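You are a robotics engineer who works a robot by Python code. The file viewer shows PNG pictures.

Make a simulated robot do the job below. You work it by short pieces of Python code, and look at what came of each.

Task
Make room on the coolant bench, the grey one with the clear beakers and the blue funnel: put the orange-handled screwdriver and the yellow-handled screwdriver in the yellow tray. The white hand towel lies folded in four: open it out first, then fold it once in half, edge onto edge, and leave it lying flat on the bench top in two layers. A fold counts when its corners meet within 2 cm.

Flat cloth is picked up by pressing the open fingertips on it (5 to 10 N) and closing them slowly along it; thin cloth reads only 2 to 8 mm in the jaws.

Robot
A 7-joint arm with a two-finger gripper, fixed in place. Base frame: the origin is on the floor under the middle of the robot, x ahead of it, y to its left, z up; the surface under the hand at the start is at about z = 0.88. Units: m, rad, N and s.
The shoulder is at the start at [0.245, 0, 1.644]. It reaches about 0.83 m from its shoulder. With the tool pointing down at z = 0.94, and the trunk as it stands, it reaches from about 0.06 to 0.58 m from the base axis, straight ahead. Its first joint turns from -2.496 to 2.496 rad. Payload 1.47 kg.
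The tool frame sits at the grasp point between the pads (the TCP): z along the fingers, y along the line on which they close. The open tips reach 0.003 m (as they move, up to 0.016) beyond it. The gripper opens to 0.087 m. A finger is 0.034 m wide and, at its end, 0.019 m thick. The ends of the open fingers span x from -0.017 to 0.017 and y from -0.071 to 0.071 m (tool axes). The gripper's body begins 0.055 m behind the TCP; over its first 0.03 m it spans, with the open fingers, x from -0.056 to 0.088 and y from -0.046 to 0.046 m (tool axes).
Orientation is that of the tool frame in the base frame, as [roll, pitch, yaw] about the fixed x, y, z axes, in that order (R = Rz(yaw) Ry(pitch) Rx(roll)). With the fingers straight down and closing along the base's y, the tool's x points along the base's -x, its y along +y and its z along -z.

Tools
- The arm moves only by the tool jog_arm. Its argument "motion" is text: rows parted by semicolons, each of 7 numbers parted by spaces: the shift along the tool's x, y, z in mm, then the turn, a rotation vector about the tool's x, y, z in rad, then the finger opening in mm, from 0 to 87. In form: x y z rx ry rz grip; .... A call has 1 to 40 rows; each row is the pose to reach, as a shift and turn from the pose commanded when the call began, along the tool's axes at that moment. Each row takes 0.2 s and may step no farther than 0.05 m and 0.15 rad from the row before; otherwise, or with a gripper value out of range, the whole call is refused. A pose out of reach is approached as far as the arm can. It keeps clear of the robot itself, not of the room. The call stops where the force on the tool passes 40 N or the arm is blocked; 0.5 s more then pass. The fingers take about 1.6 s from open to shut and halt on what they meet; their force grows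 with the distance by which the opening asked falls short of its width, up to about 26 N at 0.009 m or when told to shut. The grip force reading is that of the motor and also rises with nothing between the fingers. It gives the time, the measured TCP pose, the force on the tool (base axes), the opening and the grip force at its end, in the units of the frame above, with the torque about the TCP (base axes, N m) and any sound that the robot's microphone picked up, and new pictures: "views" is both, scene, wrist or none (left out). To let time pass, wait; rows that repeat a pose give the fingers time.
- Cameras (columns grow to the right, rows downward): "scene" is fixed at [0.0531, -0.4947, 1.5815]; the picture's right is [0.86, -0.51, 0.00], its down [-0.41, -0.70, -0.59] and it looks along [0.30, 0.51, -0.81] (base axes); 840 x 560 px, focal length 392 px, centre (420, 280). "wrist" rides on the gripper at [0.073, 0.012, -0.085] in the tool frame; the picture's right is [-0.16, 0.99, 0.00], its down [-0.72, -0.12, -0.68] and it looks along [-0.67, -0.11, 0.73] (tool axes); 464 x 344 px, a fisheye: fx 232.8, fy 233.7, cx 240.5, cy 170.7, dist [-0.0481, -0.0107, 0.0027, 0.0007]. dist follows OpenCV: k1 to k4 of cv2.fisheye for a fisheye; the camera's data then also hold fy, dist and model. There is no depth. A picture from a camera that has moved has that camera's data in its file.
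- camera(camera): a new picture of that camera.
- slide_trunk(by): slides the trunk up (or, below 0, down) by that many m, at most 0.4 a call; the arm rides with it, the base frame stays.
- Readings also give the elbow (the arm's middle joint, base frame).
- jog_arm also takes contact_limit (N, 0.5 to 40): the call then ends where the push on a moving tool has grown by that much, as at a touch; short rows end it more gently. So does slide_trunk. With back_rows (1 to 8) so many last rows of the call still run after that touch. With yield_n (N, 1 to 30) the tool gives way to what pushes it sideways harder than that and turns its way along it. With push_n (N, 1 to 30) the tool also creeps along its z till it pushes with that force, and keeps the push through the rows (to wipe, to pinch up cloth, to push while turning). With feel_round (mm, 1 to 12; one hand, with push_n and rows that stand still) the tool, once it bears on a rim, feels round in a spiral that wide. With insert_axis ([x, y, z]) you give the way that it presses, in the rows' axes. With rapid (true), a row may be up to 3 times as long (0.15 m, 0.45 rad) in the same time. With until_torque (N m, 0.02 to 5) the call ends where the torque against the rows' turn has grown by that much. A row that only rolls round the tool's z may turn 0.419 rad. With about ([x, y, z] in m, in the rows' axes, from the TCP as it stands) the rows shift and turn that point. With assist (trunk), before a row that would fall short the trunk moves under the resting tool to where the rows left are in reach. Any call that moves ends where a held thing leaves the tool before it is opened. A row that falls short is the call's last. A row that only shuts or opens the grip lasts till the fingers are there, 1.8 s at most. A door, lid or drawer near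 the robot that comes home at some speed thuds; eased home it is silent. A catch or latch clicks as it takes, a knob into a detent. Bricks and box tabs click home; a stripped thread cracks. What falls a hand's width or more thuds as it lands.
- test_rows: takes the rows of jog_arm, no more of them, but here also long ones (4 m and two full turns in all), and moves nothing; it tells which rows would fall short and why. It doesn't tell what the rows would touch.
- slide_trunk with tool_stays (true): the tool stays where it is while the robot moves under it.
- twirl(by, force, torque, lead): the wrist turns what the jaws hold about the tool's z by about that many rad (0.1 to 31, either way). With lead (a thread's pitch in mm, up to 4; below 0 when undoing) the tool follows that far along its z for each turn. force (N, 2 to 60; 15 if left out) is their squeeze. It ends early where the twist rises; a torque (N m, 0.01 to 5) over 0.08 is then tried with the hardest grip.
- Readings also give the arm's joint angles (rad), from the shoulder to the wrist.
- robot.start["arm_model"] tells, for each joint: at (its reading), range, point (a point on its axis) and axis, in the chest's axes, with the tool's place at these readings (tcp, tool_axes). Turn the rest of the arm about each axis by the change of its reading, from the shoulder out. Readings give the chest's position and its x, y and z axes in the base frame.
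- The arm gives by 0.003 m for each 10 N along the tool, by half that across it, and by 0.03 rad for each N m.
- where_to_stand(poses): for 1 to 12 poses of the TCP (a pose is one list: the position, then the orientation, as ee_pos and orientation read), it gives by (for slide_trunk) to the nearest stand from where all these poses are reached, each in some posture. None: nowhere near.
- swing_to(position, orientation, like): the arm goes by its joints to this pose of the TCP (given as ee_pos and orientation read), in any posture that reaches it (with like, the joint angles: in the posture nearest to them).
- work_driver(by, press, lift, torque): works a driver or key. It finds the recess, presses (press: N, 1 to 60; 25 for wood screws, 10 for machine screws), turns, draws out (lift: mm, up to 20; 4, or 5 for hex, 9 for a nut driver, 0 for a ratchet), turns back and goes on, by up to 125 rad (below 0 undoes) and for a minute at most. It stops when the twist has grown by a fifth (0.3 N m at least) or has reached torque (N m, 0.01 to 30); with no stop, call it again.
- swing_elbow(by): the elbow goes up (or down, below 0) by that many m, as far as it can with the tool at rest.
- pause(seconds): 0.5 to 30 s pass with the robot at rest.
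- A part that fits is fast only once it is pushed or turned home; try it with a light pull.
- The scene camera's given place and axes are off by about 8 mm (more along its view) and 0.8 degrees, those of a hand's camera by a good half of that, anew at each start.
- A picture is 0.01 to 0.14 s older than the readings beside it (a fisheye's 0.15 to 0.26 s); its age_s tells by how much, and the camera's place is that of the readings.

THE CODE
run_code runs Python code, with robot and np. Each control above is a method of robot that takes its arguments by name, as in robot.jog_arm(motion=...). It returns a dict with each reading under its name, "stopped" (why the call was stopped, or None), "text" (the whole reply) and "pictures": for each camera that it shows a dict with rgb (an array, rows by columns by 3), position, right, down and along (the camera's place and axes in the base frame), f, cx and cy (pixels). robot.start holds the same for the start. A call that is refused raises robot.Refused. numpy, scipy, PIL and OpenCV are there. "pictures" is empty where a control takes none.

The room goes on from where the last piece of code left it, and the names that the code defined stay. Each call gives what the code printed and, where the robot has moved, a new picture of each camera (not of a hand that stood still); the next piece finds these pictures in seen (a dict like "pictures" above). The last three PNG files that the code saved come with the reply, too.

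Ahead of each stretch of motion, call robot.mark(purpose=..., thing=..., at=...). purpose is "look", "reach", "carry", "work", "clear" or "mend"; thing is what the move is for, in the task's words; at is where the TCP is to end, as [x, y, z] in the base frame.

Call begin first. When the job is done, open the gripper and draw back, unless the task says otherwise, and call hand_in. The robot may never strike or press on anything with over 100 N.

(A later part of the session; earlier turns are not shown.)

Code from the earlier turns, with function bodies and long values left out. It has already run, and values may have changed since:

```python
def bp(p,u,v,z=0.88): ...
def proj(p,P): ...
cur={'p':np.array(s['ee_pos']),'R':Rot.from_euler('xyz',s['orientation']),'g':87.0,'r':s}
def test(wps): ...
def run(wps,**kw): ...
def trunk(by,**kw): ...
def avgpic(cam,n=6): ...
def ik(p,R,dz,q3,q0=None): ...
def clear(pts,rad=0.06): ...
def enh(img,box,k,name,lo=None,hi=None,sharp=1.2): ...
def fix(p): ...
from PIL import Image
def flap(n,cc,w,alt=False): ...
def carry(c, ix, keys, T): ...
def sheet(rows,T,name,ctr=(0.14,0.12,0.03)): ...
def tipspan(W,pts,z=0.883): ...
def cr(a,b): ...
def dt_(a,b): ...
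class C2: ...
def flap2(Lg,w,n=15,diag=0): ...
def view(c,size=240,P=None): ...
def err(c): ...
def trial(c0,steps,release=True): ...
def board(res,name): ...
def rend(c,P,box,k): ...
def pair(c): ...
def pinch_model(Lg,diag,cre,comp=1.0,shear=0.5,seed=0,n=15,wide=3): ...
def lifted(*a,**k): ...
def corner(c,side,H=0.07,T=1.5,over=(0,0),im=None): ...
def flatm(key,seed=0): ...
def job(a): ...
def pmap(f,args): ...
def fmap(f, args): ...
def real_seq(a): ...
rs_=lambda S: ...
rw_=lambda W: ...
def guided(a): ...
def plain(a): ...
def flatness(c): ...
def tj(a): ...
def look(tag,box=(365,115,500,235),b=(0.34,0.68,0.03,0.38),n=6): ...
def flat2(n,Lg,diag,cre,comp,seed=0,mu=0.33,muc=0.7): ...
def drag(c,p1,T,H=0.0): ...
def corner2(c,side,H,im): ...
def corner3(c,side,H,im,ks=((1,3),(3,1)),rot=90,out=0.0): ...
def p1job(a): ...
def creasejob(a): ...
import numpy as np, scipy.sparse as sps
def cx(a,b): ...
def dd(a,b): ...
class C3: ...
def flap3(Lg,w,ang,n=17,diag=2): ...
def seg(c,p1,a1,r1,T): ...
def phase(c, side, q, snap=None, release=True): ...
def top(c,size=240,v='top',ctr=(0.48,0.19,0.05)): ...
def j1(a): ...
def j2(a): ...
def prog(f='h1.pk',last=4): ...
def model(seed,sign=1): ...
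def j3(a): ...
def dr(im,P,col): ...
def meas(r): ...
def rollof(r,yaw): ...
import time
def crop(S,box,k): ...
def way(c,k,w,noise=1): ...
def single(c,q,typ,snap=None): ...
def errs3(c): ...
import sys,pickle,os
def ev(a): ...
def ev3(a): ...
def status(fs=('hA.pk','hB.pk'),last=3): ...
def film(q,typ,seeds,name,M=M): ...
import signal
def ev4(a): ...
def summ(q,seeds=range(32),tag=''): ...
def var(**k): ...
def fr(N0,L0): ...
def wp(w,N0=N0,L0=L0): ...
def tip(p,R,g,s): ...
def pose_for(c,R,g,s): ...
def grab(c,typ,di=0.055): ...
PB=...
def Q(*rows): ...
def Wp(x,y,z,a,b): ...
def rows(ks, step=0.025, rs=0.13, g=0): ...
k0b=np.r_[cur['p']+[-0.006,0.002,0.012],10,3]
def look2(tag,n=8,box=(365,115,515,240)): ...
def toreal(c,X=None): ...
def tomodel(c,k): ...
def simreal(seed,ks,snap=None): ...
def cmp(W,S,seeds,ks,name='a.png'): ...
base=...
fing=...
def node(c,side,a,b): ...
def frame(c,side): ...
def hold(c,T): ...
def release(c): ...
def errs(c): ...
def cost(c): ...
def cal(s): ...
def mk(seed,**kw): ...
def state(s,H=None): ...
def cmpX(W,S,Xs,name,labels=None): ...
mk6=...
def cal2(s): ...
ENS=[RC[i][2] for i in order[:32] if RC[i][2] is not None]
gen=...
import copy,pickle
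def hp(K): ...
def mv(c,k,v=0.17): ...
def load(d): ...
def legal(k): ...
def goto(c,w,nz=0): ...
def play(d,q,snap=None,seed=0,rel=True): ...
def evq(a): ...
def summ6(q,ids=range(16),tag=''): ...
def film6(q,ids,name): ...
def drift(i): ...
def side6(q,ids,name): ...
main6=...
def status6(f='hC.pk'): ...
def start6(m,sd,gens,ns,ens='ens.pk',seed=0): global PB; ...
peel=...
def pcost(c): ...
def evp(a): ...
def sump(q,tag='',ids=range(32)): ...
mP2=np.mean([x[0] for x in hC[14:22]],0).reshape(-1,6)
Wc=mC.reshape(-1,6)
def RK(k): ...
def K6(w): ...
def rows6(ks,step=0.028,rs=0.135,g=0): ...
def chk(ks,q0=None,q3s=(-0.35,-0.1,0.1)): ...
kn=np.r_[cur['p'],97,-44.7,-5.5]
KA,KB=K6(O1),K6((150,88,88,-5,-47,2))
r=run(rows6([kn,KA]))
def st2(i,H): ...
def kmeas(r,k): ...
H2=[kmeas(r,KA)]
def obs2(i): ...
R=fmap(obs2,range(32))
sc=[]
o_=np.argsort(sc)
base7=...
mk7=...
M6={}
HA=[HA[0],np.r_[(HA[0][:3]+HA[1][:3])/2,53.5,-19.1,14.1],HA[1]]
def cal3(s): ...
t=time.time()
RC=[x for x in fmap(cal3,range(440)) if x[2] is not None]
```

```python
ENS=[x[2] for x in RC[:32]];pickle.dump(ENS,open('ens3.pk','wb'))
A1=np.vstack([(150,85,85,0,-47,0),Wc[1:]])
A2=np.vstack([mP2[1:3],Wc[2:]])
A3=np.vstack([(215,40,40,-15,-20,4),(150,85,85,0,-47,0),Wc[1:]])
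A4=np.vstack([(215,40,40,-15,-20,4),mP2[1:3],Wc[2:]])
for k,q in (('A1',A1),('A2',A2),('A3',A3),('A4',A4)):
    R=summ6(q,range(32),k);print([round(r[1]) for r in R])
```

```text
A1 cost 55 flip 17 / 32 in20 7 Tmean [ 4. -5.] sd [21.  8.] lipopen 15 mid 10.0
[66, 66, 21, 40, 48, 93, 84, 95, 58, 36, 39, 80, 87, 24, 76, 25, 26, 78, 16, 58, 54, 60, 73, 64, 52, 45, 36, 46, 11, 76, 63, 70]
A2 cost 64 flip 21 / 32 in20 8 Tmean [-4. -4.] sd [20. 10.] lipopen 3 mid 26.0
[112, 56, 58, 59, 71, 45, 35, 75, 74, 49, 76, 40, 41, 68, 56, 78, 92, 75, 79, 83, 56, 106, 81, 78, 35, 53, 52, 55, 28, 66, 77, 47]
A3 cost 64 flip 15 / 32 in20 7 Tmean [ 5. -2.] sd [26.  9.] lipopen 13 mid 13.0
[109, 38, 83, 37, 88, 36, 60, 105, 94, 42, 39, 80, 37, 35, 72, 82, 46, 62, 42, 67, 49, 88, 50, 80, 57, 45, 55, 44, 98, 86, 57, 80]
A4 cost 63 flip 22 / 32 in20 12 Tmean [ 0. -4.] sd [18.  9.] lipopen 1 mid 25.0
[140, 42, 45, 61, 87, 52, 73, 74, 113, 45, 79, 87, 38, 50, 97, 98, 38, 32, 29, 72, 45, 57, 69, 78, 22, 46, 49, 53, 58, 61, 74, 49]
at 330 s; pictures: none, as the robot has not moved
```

```python
def assim(d,targets,alpha,T=0.3):
    c=M6['load'](d);P0=c.P.copy();x0=c.x[P0].copy();ix=np.array([t[0] for t in targets]);a=c.x[ix].copy();b=np.array([t[1] for t in targets])
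    c.P=np.r_[P0,ix];dm=c.damp;c.damp=15
    c.run(T,lambda f:np.vstack([x0,a+(b-a)*min(1.3*f,1)]))
    far=np.linalg.norm(c.uv[c.Hf[:c.nh]]-[0.226,0.04],axis=1)>0.06
    c.th0=c.th0+alpha*far*(np.clip(c.ang,-2.5,2.5)-c.th0)*(np.abs(c.ang)>np.abs(c.th0))
    c.P=P0;c.run(0.25,lambda f:x0);c.damp=dm;return c,np.linalg.norm(c.x[ix]-b,axis=1)*1000
def as1(i):
    d=ENS[i%32];n=d['n'];m=n//2;al=np.random.RandomState(i).uniform(0,0.5)
    tg=[(n*n-1,(0.659,0.256,0)),(n-1,(0.438,0.311,0)),(0,(0.400,0.078,0)),(m*n+n-1,(0.550,0.293,0.014)),((n-1)*n+m,(0.620,0.152,0.021)),((n-1)*n+m+(n-1)//4,(0.636,0.201,0))]
    c,e=assim(d,tg,al);c.par=dict(c.par,al=al);return e,c.__dict__
RA=fmap(as1,range(32))
for i,(e,d) in enumerate(RA): print(i,d['par']['diag'],round(d['par']['al'],2),e.round())
cmpX(W78,S78,[(RA[i][1]['X'].T,RA[i][1]['T']) for i in range(5)],'a.png');cmpX(W78,S78,[(RA[i][1]['X'].T,RA[i][1]['T']) for i in range(5,10)],'b.png')
```

```text
0 1 0.27 [ 7.  3.  4.  9.  8. 12.]
1 2 0.21 [ 6.  1.  1.  3. 21.  9.]
2 2 0.22 [ 9.  1.  2.  6. 16. 10.]
3 2 0.28 [16.  5.  3. 18. 22. 15.]
4 2 0.48 [12.  2.  2. 15. 21. 13.]
5 2 0.11 [ 8.  2.  2.  6. 19. 12.]
6 1 0.45 [ 7.  1.  1.  3. 18. 10.]
7 2 0.04 [ 7.  1.  2.  4. 19.  7.]
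8 2 0.44 [ 7.  0.  1.  3. 18.  6.]
9 2 0.01 [10.  1.  1.  4. 18. 13.]
10 1 0.39 [ 8.  1.  1.  4. 18. 11.]
11 1 0.09 [ 6.  2.  1.  5. 17.  7.]
12 2 0.08 [ 7.  2.  1.  4. 19.  6.]
13 2 0.39 [ 8.  1.  1.  3. 19.  5.]
14 1 0.26 [ 8.  1.  1.  4. 21.  6.]
15 1 0.42 [11.  2.  1.  5. 18.  9.]
16 2 0.11 [16.  1.  1.  4. 25. 19.]
17 1 0.15 [ 7.  0.  1.  4. 18. 11.]
18 1 0.33 [ 8.  1.  1.  4. 18. 12.]
19 1 0.05 [ 8.  1.  1.  4. 17. 11.]
20 0 0.29 [10.  1.  2.  6. 21. 14.]
21 1 0.02 [ 9.  3.  1.  6. 22.  9.]
22 1 0.1 [18.  7.  1.  9. 16. 10.]
23 0 0.26 [ 6.  3.  9.  5. 16.  9.]
24 1 0.48 [ 8.  1.  1.  4. 16. 11.]
25 0 0.44 [ 8.  4.  3.  8. 18. 12.]
26 0 0.15 [18.  3.  3.  5. 24. 22.]
27 0 0.21 [12.  2.  2.  5. 23. 15.]
28 1 0.36 [13.  3.  1.  6. 19. 12.]
29 1 0.43 [ 8.  1.  0.  5. 15.  8.]
30 0 0.32 [12.  2.  2.  5. 21. 16.]
31 1 0.14 [12.  5.  1.  7. 13.  6.]
at 330 s; pictures: a.png, b.png
```

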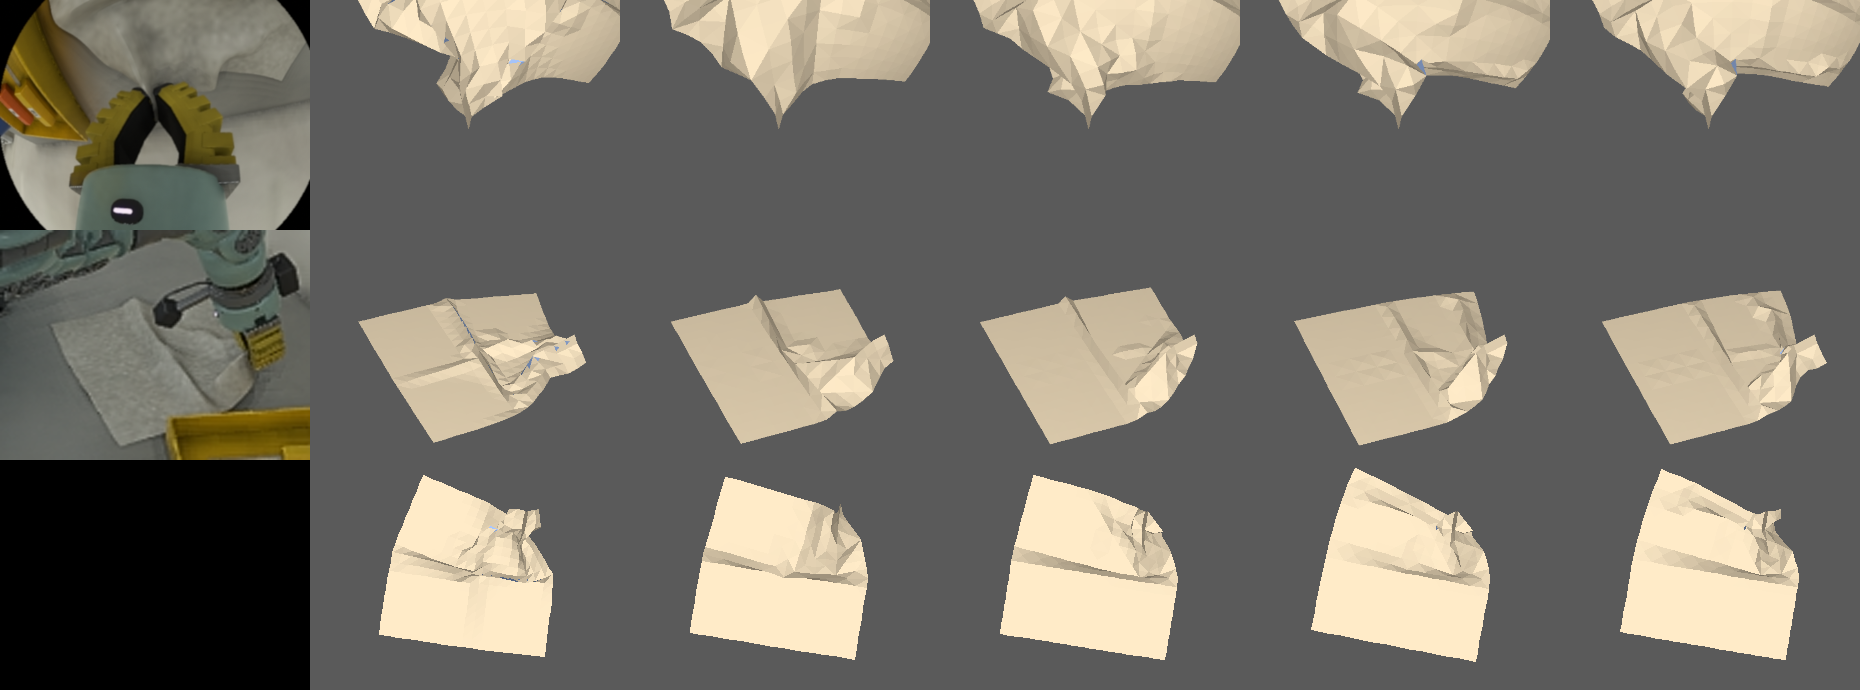

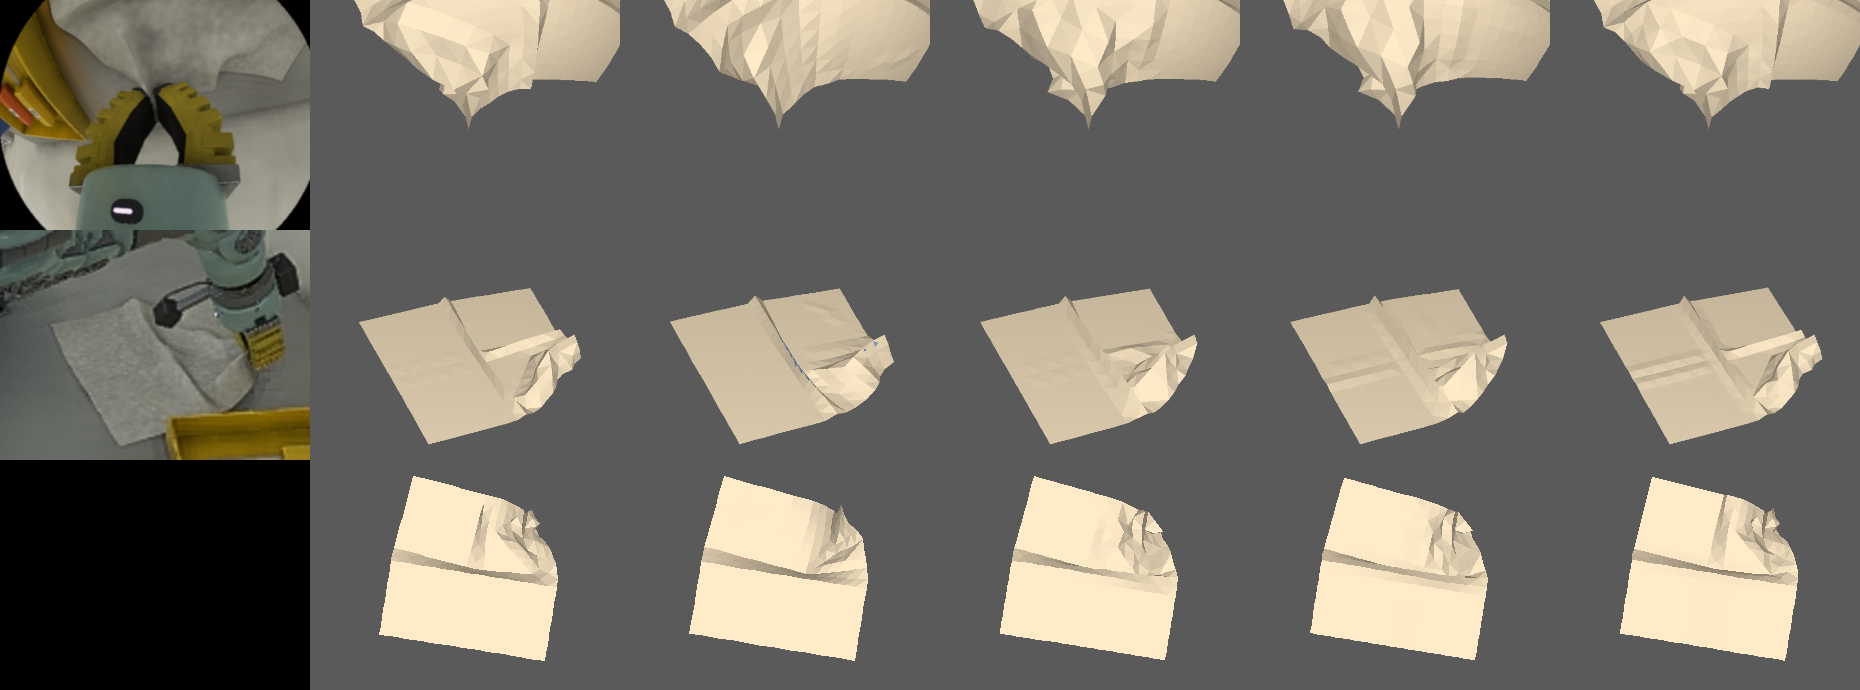

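```python
ENS=[RA[i][1] for i in np.random.RandomState(0).permutation(32) if RA[i][0][0]<13.5];print(len(ENS));pickle.dump(ENS,open('ens4.pk','wb'))
open('m6.py','w').write(base7+fing+mk7+gen+peel+main6)
A5=np.vstack([(145,92,92,-8,-48,4),(88,120,96,55,-31,-33),(10,118,32,148,-18,-45),Wc[3:]])
for k,q in (('A1',A1),('A2',A2),('A5',A5)):
    R=summ6(q,range(len(ENS)),k);print([round(r[1]) for r in R])
sd=np.tile([12,12,12,18,10,12],(5,1)).astype(float);sd[3]=[8,10,10,14,10,10];sd[4]=[3,6,2,10,8,8]
start6(A5,sd,60,3,ens='ens4.pk',seed=2)
```

```text
28
A1 cost 58 flip 12 / 28 in20 7 Tmean [-2.  0.] sd [19.  8.] lipopen 13 mid 7.0
[50, 66, 49, 73, 20, 41, 37, 5, 40, 58, 75, 64, 34, 23, 77, 75, 64, 41, 52, 75, 60, 48, 137, 41, 129, 44, 66, 72]
A2 cost 57 flip 23 / 28 in20 14 Tmean [ 5. -6.] sd [18.  9.] lipopen 4 mid 24.0
[60, 32, 50, 140, 58, 51, 42, 28, 30, 33, 27, 71, 50, 81, 44, 58, 49, 63, 33, 106, 22, 52, 99, 47, 120, 71, 44, 42]
A5 cost 52 flip 19 / 28 in20 10 Tmean [-2. -1.] sd [20. 10.] lipopen 9 mid 14.0
[32, 49, 35, 77, 22, 61, 34, 4, 90, 47, 39, 61, 37, 71, 55, 77, 13, 50, 12, 59, 69, 53, 72, 52, 140, 51, 45, 49]
at 330 s; pictures: none, as the robot has not moved
```

```python
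time.sleep(590)
```

```text
at 330 s; pictures: none, as the robot has not moved
```

```python
time.sleep(590)
```

```text
at 330 s; pictures: none, as the robot has not moved
```

```python
time.sleep(590)
```

```text
at 330 s; pictures: none, as the robot has not moved
```

```python
time.sleep(590);status6()
```

```text
hC.pk 16 [72, 64, 57, 74, 75, 69, 59, 77, 85, 72, 68, 59, 64, 61, 73, 52] [46, 52, 24, 47, 42, 42, 31, 56, 63, 41, 35, 28, 39, 46, 46, 19]
[[157. 103.  94. -17. -47.  19.  12.  10.  11.  17.   8.  13.]
 [ 65. 108.  77.  39. -22. -33.  12.  10.  11.  16.  10.  11.]
 [  4. 106.  36. 185. -21. -47.  10.  13.  12.  18.  10.  12.]
 [  8.  67.  26. 183.   6. -52.   8.   9.  10.  13.   9.  10.]
 [  9.  71.  28. 170. -10. -41.   3.   6.   2.   9.   8.   7.]]
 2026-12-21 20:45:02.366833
at 330 s; pictures: none, as the robot has not moved
```

```python
os.killpg(PB.pid,signal.SIGKILL)
hC=pickle.load(open('hC.pk','rb'));mD=np.mean([x[0] for x in hC[-5:]],0).reshape(-1,6);print(mD.round())
R=summ6(mD,range(56),'mD');print([round(r[1]) for r in R])
film6(mD,range(6),'a.png');film6(mD,range(6,12),'b.png')
```

```text
[[161.  95.  88. -19. -45.  24.]
 [ 70. 112.  72.  36. -24. -43.]
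 [  1. 109.  33. 180. -19. -46.]
 [  4.  63.  30. 185.   6. -51.]
 [ 11.  65.  28. 167.  -4. -41.]]
mD cost 55 flip 39 / 56 in20 20 Tmean [ 1. -1.] sd [19. 10.] lipopen 17 mid 15.0
[51, 84, 28, 77, 12, 51, 48, 32, 70, 62, 38, 53, 43, 65, 83, 85, 74, 64, 21, 39, 10, 30, 120, 56, 126, 25, 83, 83, 34, 95, 53, 78, 20, 40, 50, 9, 52, 13, 55, 56, 36, 60, 99, 86, 75, 50, 33, 55, 5, 40, 81, 52, 119, 43, 12, 43]
[array([  4., 110.,  24.,   2.,  -6.,  -1.]), array([  4.,  52., 102.,  40.,  -1.,   2.]), array([ 2., 46., -8.,  9., -2., -1.]), array([ -6.,  99.,  57.,  10., -17.,  -0.]), array([-7.,  4.,  2., -3., -5.,  1.]), array([-24.,  28.,  -3., -20., -39.,  14.])]
[array([  6., 116., -10.,   8., -16.,  26.]), array([  5., -10., -21.,  12.,  -2.,  -4.]), array([ -9.,  78.,  45.,   1., -23.,  26.]), array([-4.,  4., 82., 30., -2.,  1.]), array([-12.,  72.,   1., -11., -21.,   5.]), array([ 26.,  66.,  20., -20., -21.,  12.])]
at 330 s; pictures: a.png, b.png
```

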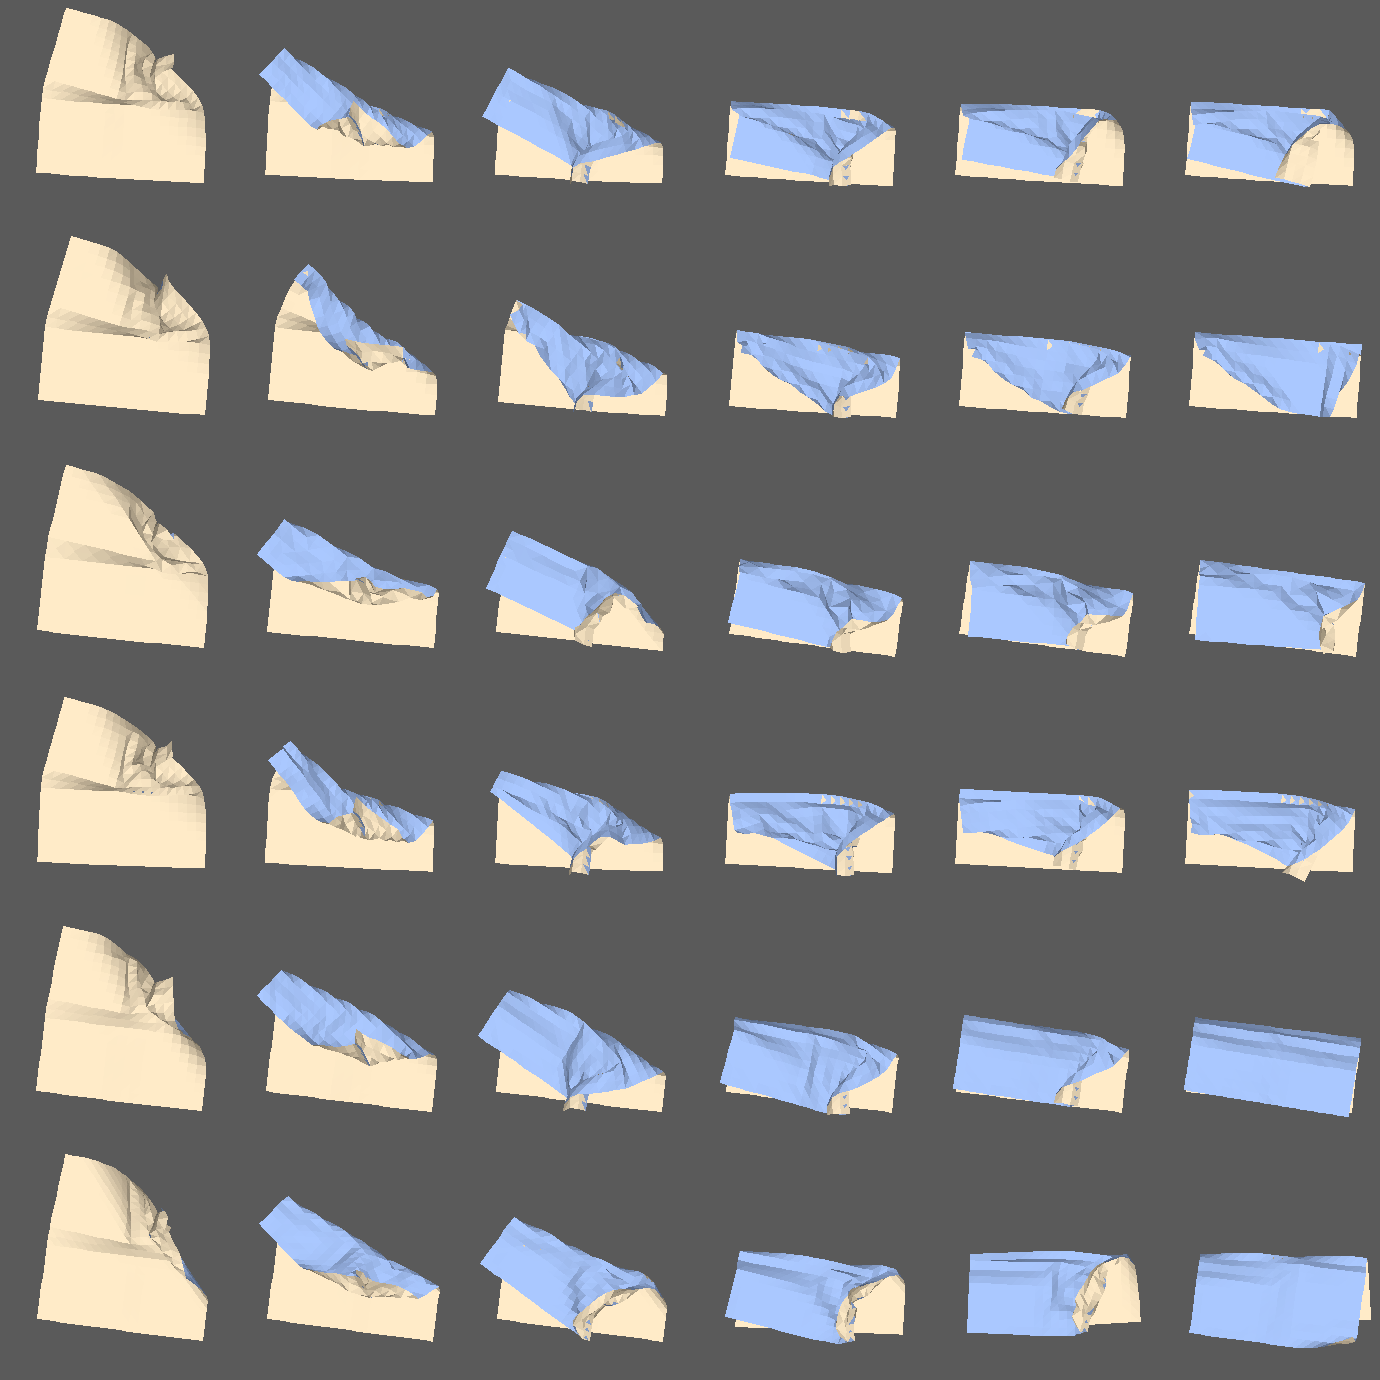

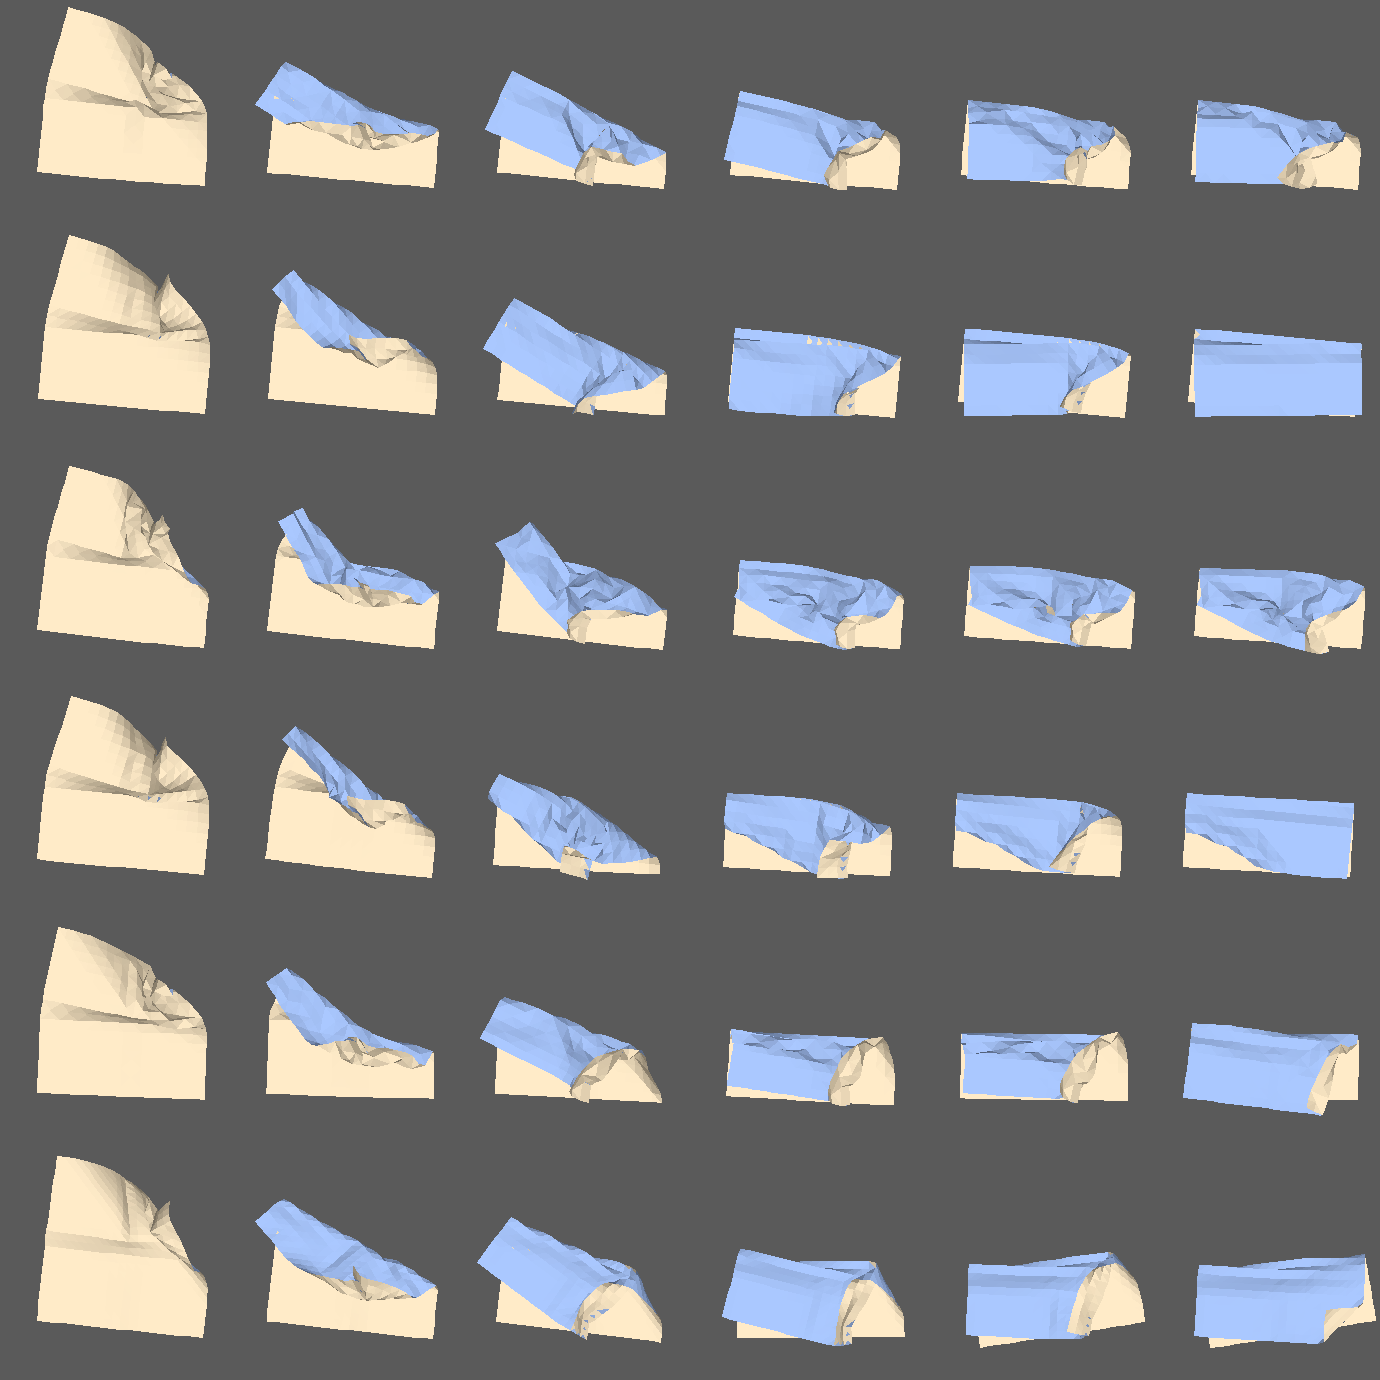

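```python
def mvT(c,k,T):
    k=np.array(k,float);n=int(T/c.dt);f=np.arange(0,n+1)/n;f=f*f*(3-2*f)*0.5+0.5*f
    p,R=M6['hp'](c.k0+np.outer(f,k-c.k0));X=p[:,None]+np.einsum('kij,nj->kni',R,c.loc)
    for j in range(1,n+1):
        c.hand=(p[j],R[j],p[j-1],R[j-1]);c.step(X[j])
    c.k0=k;c.hand=(p[-1],R[-1],p[-1],R[-1])
def evs(a):
    q,Ts,i=a;c=M6['load'](ENS[i%len(ENS)])
    for w,T in zip(q,Ts):
        o,ex,ey=M6['frame'](c,0);mvT(c,M6['legal'](np.r_[o+ex*w[0]/1000+ey*w[1]/1000,0.882+w[2]/1000,w[3:]]),T)
    return M6['pcost'](c)
qa=[(158,97,92,-19,-45,18),(76,120,86,30,-26,-38),(2,115,34,150,-15,-44)]
for tg,Ts in (('model',(0.55,0.6,0.7)),('slow',(0.9,1.8,1.6)),('quick',(0.4,0.4,0.7))):
    v=np.array(fmap(evs,[(qa,Ts,i) for i in range(28)]));print(tg,v.mean().round(1),v.round().astype(int))
```

```text
model 30.6 [ 21  52  20  50  17  14  15  43  38  46  17  15  11  25  39  24  47  12
  25  21  28  18  53  15 113  43  21  16]
slow 29.4 [ 20  35  16  58  11  11  14  28  47  48  17  18  11  30  52  18  32  15
  25  17  27  18  58  14 111  37  18  15]
quick 27.8 [ 24  22  20  23  19  13  20  27  25  27  17  17  12  26  47  23  56  18
  23  16  28  19  48  15 114  21  22  39]
at 330 s; pictures: none, as the robot has not moved
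```

```python
N0=np.array([0.400,0.078]); L0=np.array([0.438,0.311])
kn=np.r_[cur['p'],KA[3:]];print((RK(kn).inv()*cur['R']).magnitude())
KB,KC,KD=[K6(w) for w in qa]
KE=K6((4,70,32,172,0,-38))
w=rows6([kn,KB,KC,KD,KE]);print(len(w),test(w));chk([KB,KC,KD,KE])
```

```text
0.008796188110927227
33 every row is in reach
[  0.572   0.148   0.974 -19.    -45.     18.   ] -0.35 [-0.47  0.   -0.35  0.37 -1.45 -0.35  1.08] 0.0 [0.123 0.121 0.116] wrist [0.44 0.2  1.1 ]
[  0.572   0.148   0.974 -19.    -45.     18.   ] -0.1 [-0.82  0.02 -0.1   0.41 -0.99 -0.46  1.18] 0.0 [0.101 0.121 0.116] wrist [0.44 0.2  1.1 ]
[  0.572   0.148   0.974 -19.    -45.     18.   ] 0.1 [-1.06  0.01  0.1   0.42 -0.64 -0.52  1.35] 0.0 [0.099 0.121 0.116] wrist [0.44 0.2  1.1 ]
[  0.494   0.184   0.968  30.    -26.    -38.   ] -0.35 [-0.03 -0.15 -0.35  0.53  0.16 -0.45 -0.93] 0.0 [0.111 0.239 0.115] wrist [0.42 0.08 1.1 ]
[  0.494   0.184   0.968  30.    -26.    -38.   ] -0.1 [-0.2  -0.13 -0.1   0.52  0.45 -0.4  -0.51] 0.0 [0.064 0.245 0.115] wrist [0.42 0.08 1.1 ]
[  0.494   0.184   0.968  30.    -26.    -38.   ] 0.1 [-0.36 -0.12  0.1   0.52  0.62 -0.34 -0.17] 0.0 [0.056 0.245 0.115] wrist [0.42 0.08 1.1 ]
[  0.42    0.191   0.916 150.    -15.    -44.   ] -0.35 [-0.01 -0.18 -0.35  0.51  0.15 -0.46 -3.  ] 0.022 [0.1   0.236 0.082] wrist [0.38 0.08 1.06]
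[  0.42    0.191   0.916 150.    -15.    -44.   ] -0.1 [-0.07 -0.16 -0.1   0.47  0.64 -0.41 -2.84] 0.0 [0.05  0.255 0.062] wrist [0.38 0.07 1.04]
[  0.42    0.191   0.916 150.    -15.    -44.   ] 0.1 [-0.42 -0.15  0.1   0.46  0.89 -0.29 -2.46] 0.0 [0.041 0.255 0.062] wrist [0.38 0.07 1.04]
[ 4.15e-01  1.46e-01  9.14e-01  1.72e+02  0.00e+00 -3.80e+01] -0.35 [-0.22 -0.15 -0.35  0.55 -0.13 -0.56 -3.  ] 0.0536 [0.11  0.236 0.114] wrist [0.4  0.08 1.09]
[ 4.15e-01  1.46e-01  9.14e-01  1.72e+02  0.00e+00 -3.80e+01] -0.1 [ 0.01 -0.13 -0.1   0.51  0.43 -0.56 -3.  ] 0.0159 [0.062 0.271 0.089] wrist [0.42 0.05 1.07]
[ 4.15e-01  1.46e-01  9.14e-01  1.72e+02  0.00e+00 -3.80e+01] 0.1 [-0.08 -0.12  0.1   0.48  0.85 -0.49 -2.88] 0.0 [0.048 0.287 0.079] wrist [0.42 0.03 1.06]
at 330 s; pictures: scene, wrist
```

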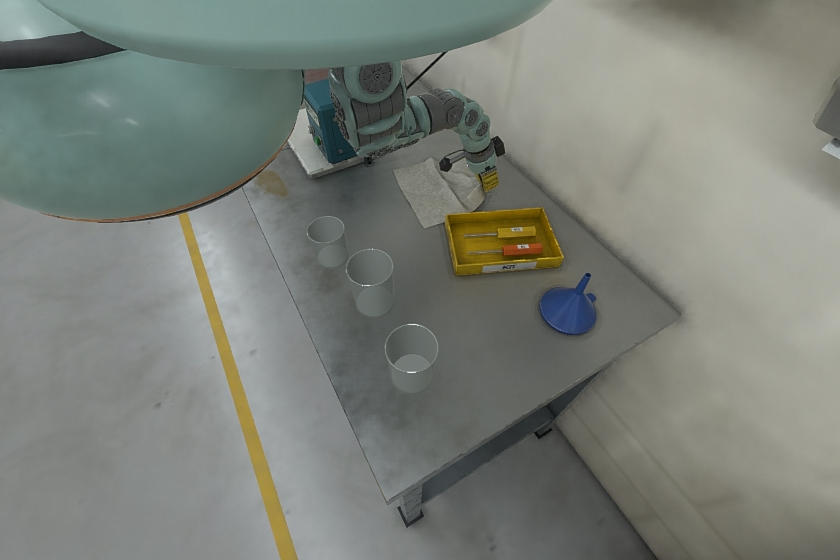

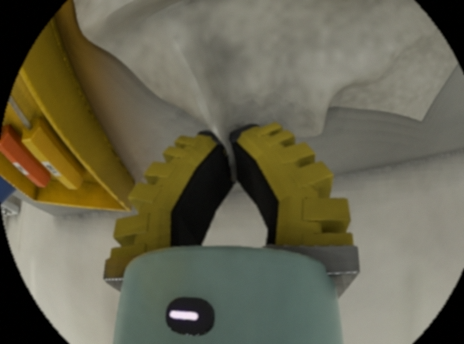

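```python
q0=np.array(cur['r']['joint angles'])
for dz in (-0.123,-0.09,-0.06,-0.03):
    print('dz',dz);qq=q0
    for k,q3 in ((kn,-0.35),(KB,-0.25),(KC,-0.1),(KD,0.0),(KE,0.1)):
        q,e,pts=ik(k[:3],RK(k),dz,q3,qq);qq=q
        print('  ',q.round(2),round(e,4),clear(pts),'low',pts[np.argmin(pts[:-2,0]+pts[:-2,2])].round(2))
```

```text
dz -0.123
   [ 0.    0.04 -0.35  0.36 -0.79 -0.42  0.26] 0.0 [0.153 0.208 0.121] low [0.29 0.07 1.18]
   [-0.62  0.01 -0.25  0.39 -1.25 -0.39  1.11] 0.0 [0.114 0.121 0.116] low [0.25 0.09 1.14]
   [-0.2  -0.13 -0.1   0.52  0.45 -0.4  -0.51] 0.0 [0.064 0.245 0.115] low [0.21 0.02 1.13]
   [-0.24 -0.15  0.    0.47  0.78 -0.35 -2.65] 0.0 [0.041 0.255 0.062] low [ 0.18 -0.01  1.13]
   [-0.08 -0.12  0.1   0.48  0.85 -0.49 -2.88] 0.0 [0.048 0.287 0.079] low [ 0.22 -0.03  1.13]
dz -0.09
   [ 0.12  0.04 -0.35  0.3  -0.82 -0.36  0.33] 0.0 [0.18  0.209 0.121] low [0.3  0.07 1.22]
   [-0.53  0.02 -0.25  0.33 -1.32 -0.36  1.26] 0.0 [0.138 0.121 0.116] low [0.26 0.09 1.17]
   [-0.15 -0.12 -0.1   0.47  0.5  -0.35 -0.63] 0.0 [0.087 0.245 0.115] low [0.21 0.02 1.16]
   [-0.24 -0.13  0.    0.41  0.86 -0.31 -2.79] 0.0 [0.06  0.255 0.062] low [ 0.2  -0.01  1.16]
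   [-0.15 -0.1   0.1   0.42  0.87 -0.44 -2.97] 0.0 [0.073 0.287 0.079] low [ 0.23 -0.03  1.16]
dz -0.06
   [ 0.25  0.06 -0.35  0.23 -0.9  -0.3   0.44] 0.0 [0.205 0.211 0.121] low [0.31 0.06 1.25]
   [-0.44  0.04 -0.25  0.27 -1.43 -0.33  1.43] 0.0 [0.164 0.121 0.116] low [0.27 0.1  1.2 ]
   [-0.1  -0.1  -0.1   0.42  0.56 -0.32 -0.76] 0.0 [0.109 0.245 0.115] low [0.22 0.03 1.19]
   [-0.25 -0.1   0.    0.35  0.96 -0.28 -2.96] 0.0 [0.075 0.255 0.062] low [ 0.24 -0.    1.15]
   [-0.25 -0.08  0.1   0.37  0.89 -0.39 -3.  ] 0.0056 [0.097 0.281 0.083] low [ 0.24 -0.03  1.18]
dz -0.03
   [ 0.4   0.1  -0.35  0.11 -1.09 -0.24  0.7 ] 0.0 [0.236 0.212 0.121] low [0.34 0.04 1.28]
   [-0.34  0.06 -0.25  0.19 -1.59 -0.31  1.67] 0.0 [0.19  0.121 0.116] low [0.31 0.13 1.2 ]
   [-0.05 -0.08 -0.1   0.36 -2.5   0.28  2.22] 0.0 [0.13  0.245 0.115] low [0.23 0.03 1.21]
   [-0.25 -0.06  0.    0.27 -2.01  0.24 -0.04] 0.0 [0.089 0.255 0.062] low [0.26 0.   1.17]
   [-0.29 -0.05  0.1   0.29 -2.14  0.35 -0.06] 0.0 [0.116 0.287 0.079] low [ 0.29 -0.02  1.17]
at 330 s; pictures: none, as the robot has not moved
```

```python
robot.mark(purpose="work",thing="white hand towel",at=list(KC[:3]))
r=trunk(0.035,tool_stays=True)
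kn=np.r_[cur['p'],KA[3:]]
w=rows6([kn,KB,KC]);print(test(w))
r=run(w)
look2(79)
H3=[KB,kmeas(r,KC)]
```

```text
{'stopped': None, 'time': 330.7, 'ee_pos': [0.5982, 0.1057, 0.9287], 'orientation': [-3.124, 0.351, 2.97], 'wrist_force': [-0.7, -0.3, 0.0], 'opening': 0.0021, 'gripper_force': 6.5, 'elbow': [0.3711, 0.1072, 1.1722], 'joint angles': [0.14, 0.047, -0.356, 0.291, -0.848, -0.358, 0.342], 'chest position': [-0.0007, 0.0004, 1.4673]}
['ft_torque: [0.0, 0.05, 0.02]']
every row is in reach
{'stopped': None, 'time': 334.1, 'ee_pos': [0.4942, 0.1836, 0.969], 'orientation': [2.717, 0.713, -2.769], 'wrist_force': [0.9, 0.2, -0.8], 'opening': 0.0021, 'gripper_force': 6.9, 'elbow': [0.2537, 0.0149, 1.1371], 'joint angles': [-0.223, -0.113, -0.038, 0.471, 0.571, -0.337, -0.531], 'chest position': [-0.0007, 0.0004, 1.4673]}
['ft_torque: [-0.01, -0.01, -0.03]', "joints allow a turn about the tool's z of: [1.745, -5.236]"]
at 335 s; pictures: scene, wrist, a.png, c.png, b.png
```

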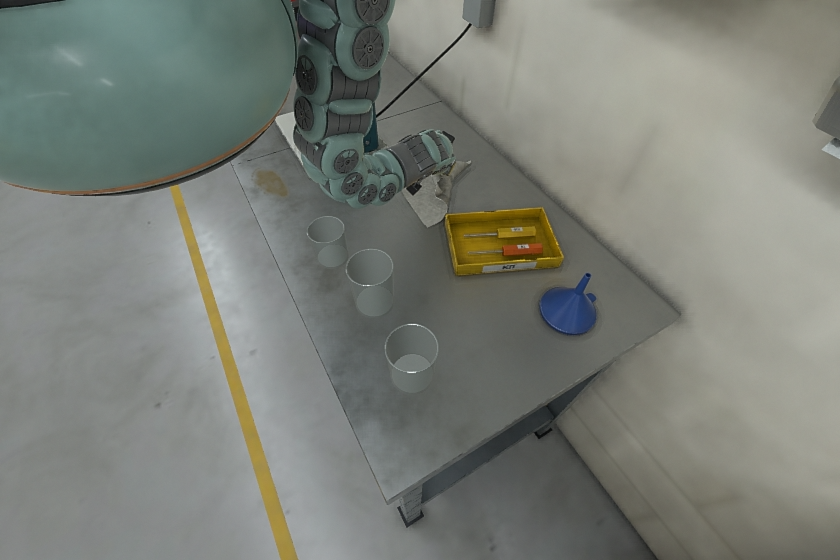

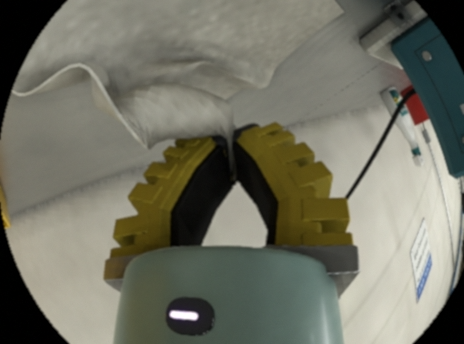

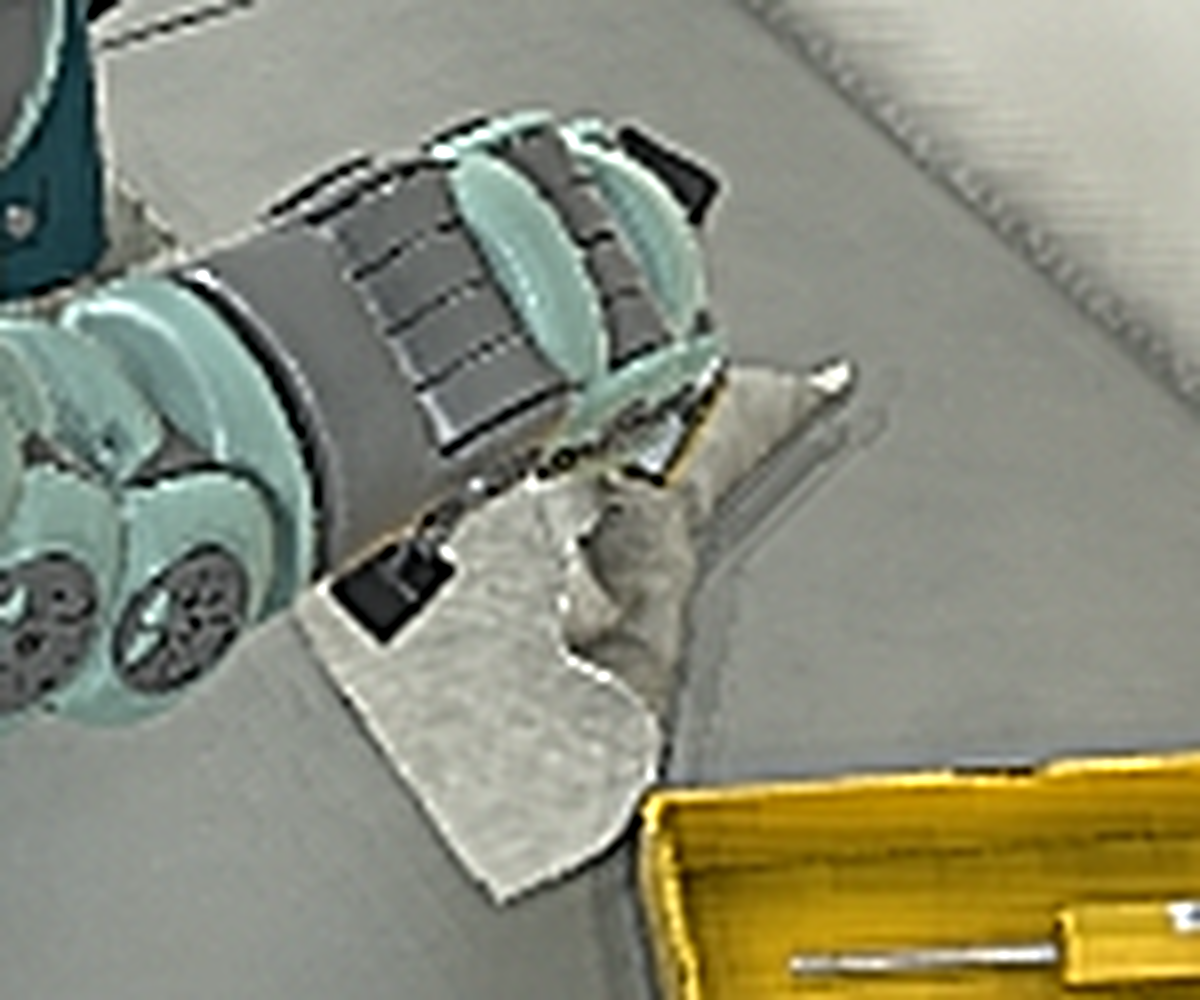

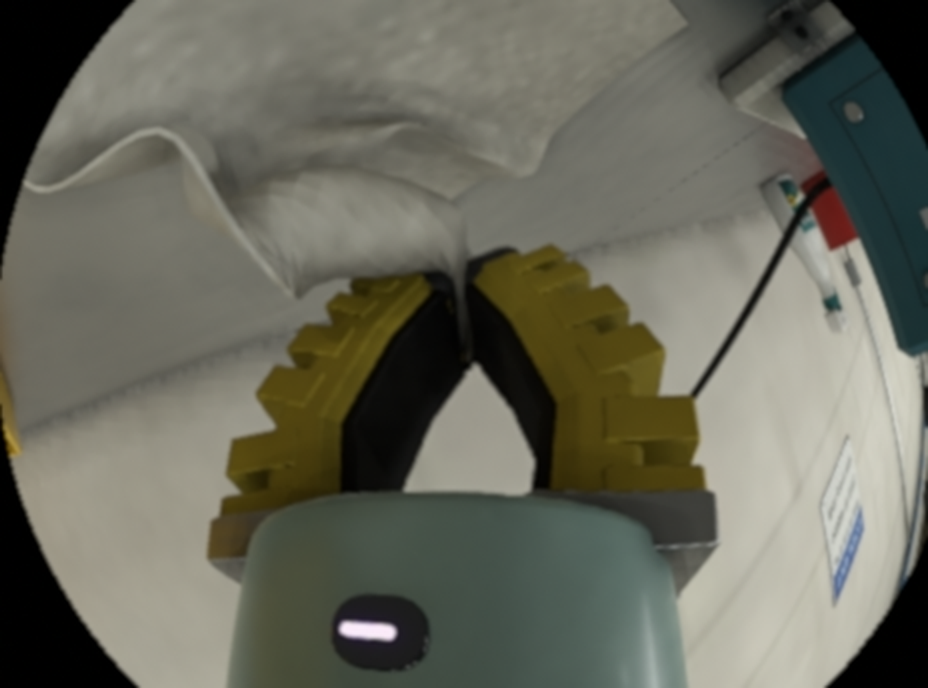

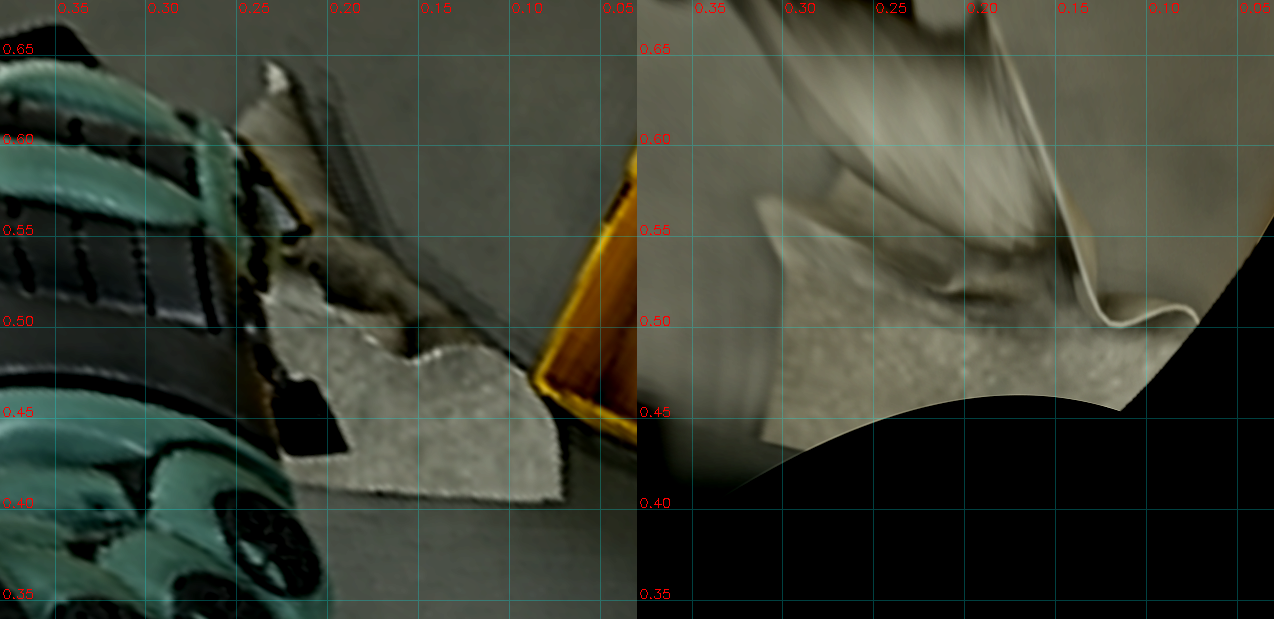

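```python
W=avgpic('wrist',16);S=avgpic('scene',16);W79,S79=W,S
def st3(i):
    c=M6['load'](ENS[i])
    for k,T in zip(H3,(0.8,1.0)): mvT(c,k,T)
    M6['hold'](c,0.25);return c.__dict__
E3=fmap(st3,range(len(ENS)))
Tpix=np.array([365+845/8-0.5,115+365/8-0.5]);print(bp(S79,*Tpix,0.883))
sc=[]
for i,d in enumerate(E3):
    X=d['X'].T;n=d['n'];e=np.linalg.norm(proj(S79,X[-1]+[-0.003,-0.006,0.883])-Tpix);sc.append(e);print(i,d['par']['diag'],n,(X[-1]*1000).round(),(X[0]*1000).round(),(X[n-1]*1000).round(),round(e,1))
o_=np.argsort(sc)
cmpX(W79,S79,[(E3[i]['X'].T,E3[i]['T']) for i in o_[:5]],'a.png',[(int(i),int(ENS[i]['par']['diag'])) for i in o_[:5]])
a=W['rgb'][0:200,0:380].astype(float); a=np.clip((a-50)*255/(170-50),0,255).astype(np.uint8)
Image.fromarray(a).resize((380*4,200*4),Image.BICUBIC).save('b.png')
enh(S['rgb'],(410,145,485,230),13,'c.png')
```

```text
[0.64491388 0.23207767 0.883     ]
0 1 19 [533. 330.   0.] [412.  76.   0.] [427. 313.   0.] 51.7
1 1 17 [607. 289.   0.] [409.  74.   0.] [433. 311.   0.] 22.6
2 2 19 [543. 326.   0.] [410.  74.   0.] [431. 311.   0.] 48.1
3 1 19 [558. 303.   0.] [416.  76.   0.] [428. 314.   0.] 39.2
4 1 19 [571. 324.  -0.] [403.  77.   0.] [431. 313.   0.] 39.9
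5 0 21 [583. 322.   0.] [403.  76.   0.] [433. 312.   0.] 36.1
6 2 19 [550. 326.   0.] [409.  73.   0.] [429. 311.   0.] 46.1
7 1 17 [597. 303.   0.] [411.  74.   0.] [434. 311.   0.] 28.2
8 2 21 [593. 304.   0.] [407.  74.   0.] [432. 312.   0.] 29.6
9 1 17 [587. 296.   0.] [407.  78.   0.] [434. 314.   0.] 29.6
10 2 19 [568. 322.   0.] [419.  75.   0.] [427. 313.   0.] 40.0
11 0 21 [579. 328.   0.] [404.  76.   0.] [431. 312.   0.] 38.5
12 0 21 [575. 321.   0.] [404.  75.   0.] [433. 312.   0.] 38.1
13 0 19 [536. 334.  -0.] [410.  77.   0.] [427. 314.   0.] 51.5
14 2 17 [607. 288.  -0.] [411.  78.   0.] [431. 315.   0.] 22.1
15 1 19 [552. 324.   0.] [403.  82.   0.] [424. 320.   0.] 45.0
16 1 17 [601. 273.   1.] [410.  73.   0.] [433. 311.   0.] 20.7
17 2 19 [532. 333.  -0.] [415.  74.   0.] [437. 311.   0.] 52.7
18 1 17 [586. 309.   0.] [409.  74.   0.] [433. 311.   0.] 32.6
19 1 19 [570. 321.   0.] [412.  79.   0.] [427. 316.   0.] 39.5
20 1 17 [589. 307.   0.] [410.  75.   0.] [433. 311.   0.] 31.2
21 2 21 [583. 314.   0.] [406.  75.   0.] [432. 312.   0.] 34.3
22 2 19 [586. 295.   0.] [409.  77.   0.] [424. 315.   0.] 29.4
23 0 21 [577. 328.   0.] [405.  75.   0.] [431. 312.   0.] 39.1
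24 1 19 [590. 218.   0.] [339. 140.   0.] [412. 366.   0.] 17.0
25 1 19 [579. 311.   0.] [411.  78.   0.] [427. 316.   0.] 34.8
26 1 19 [539. 322.   0.] [412.  77.   0.] [428. 314.   0.] 48.4
27 2 19 [550. 328.   0.] [412.  74.   0.] [429. 312.   0.] 46.6
at 335 s; pictures: a.png, b.png, c.png
```

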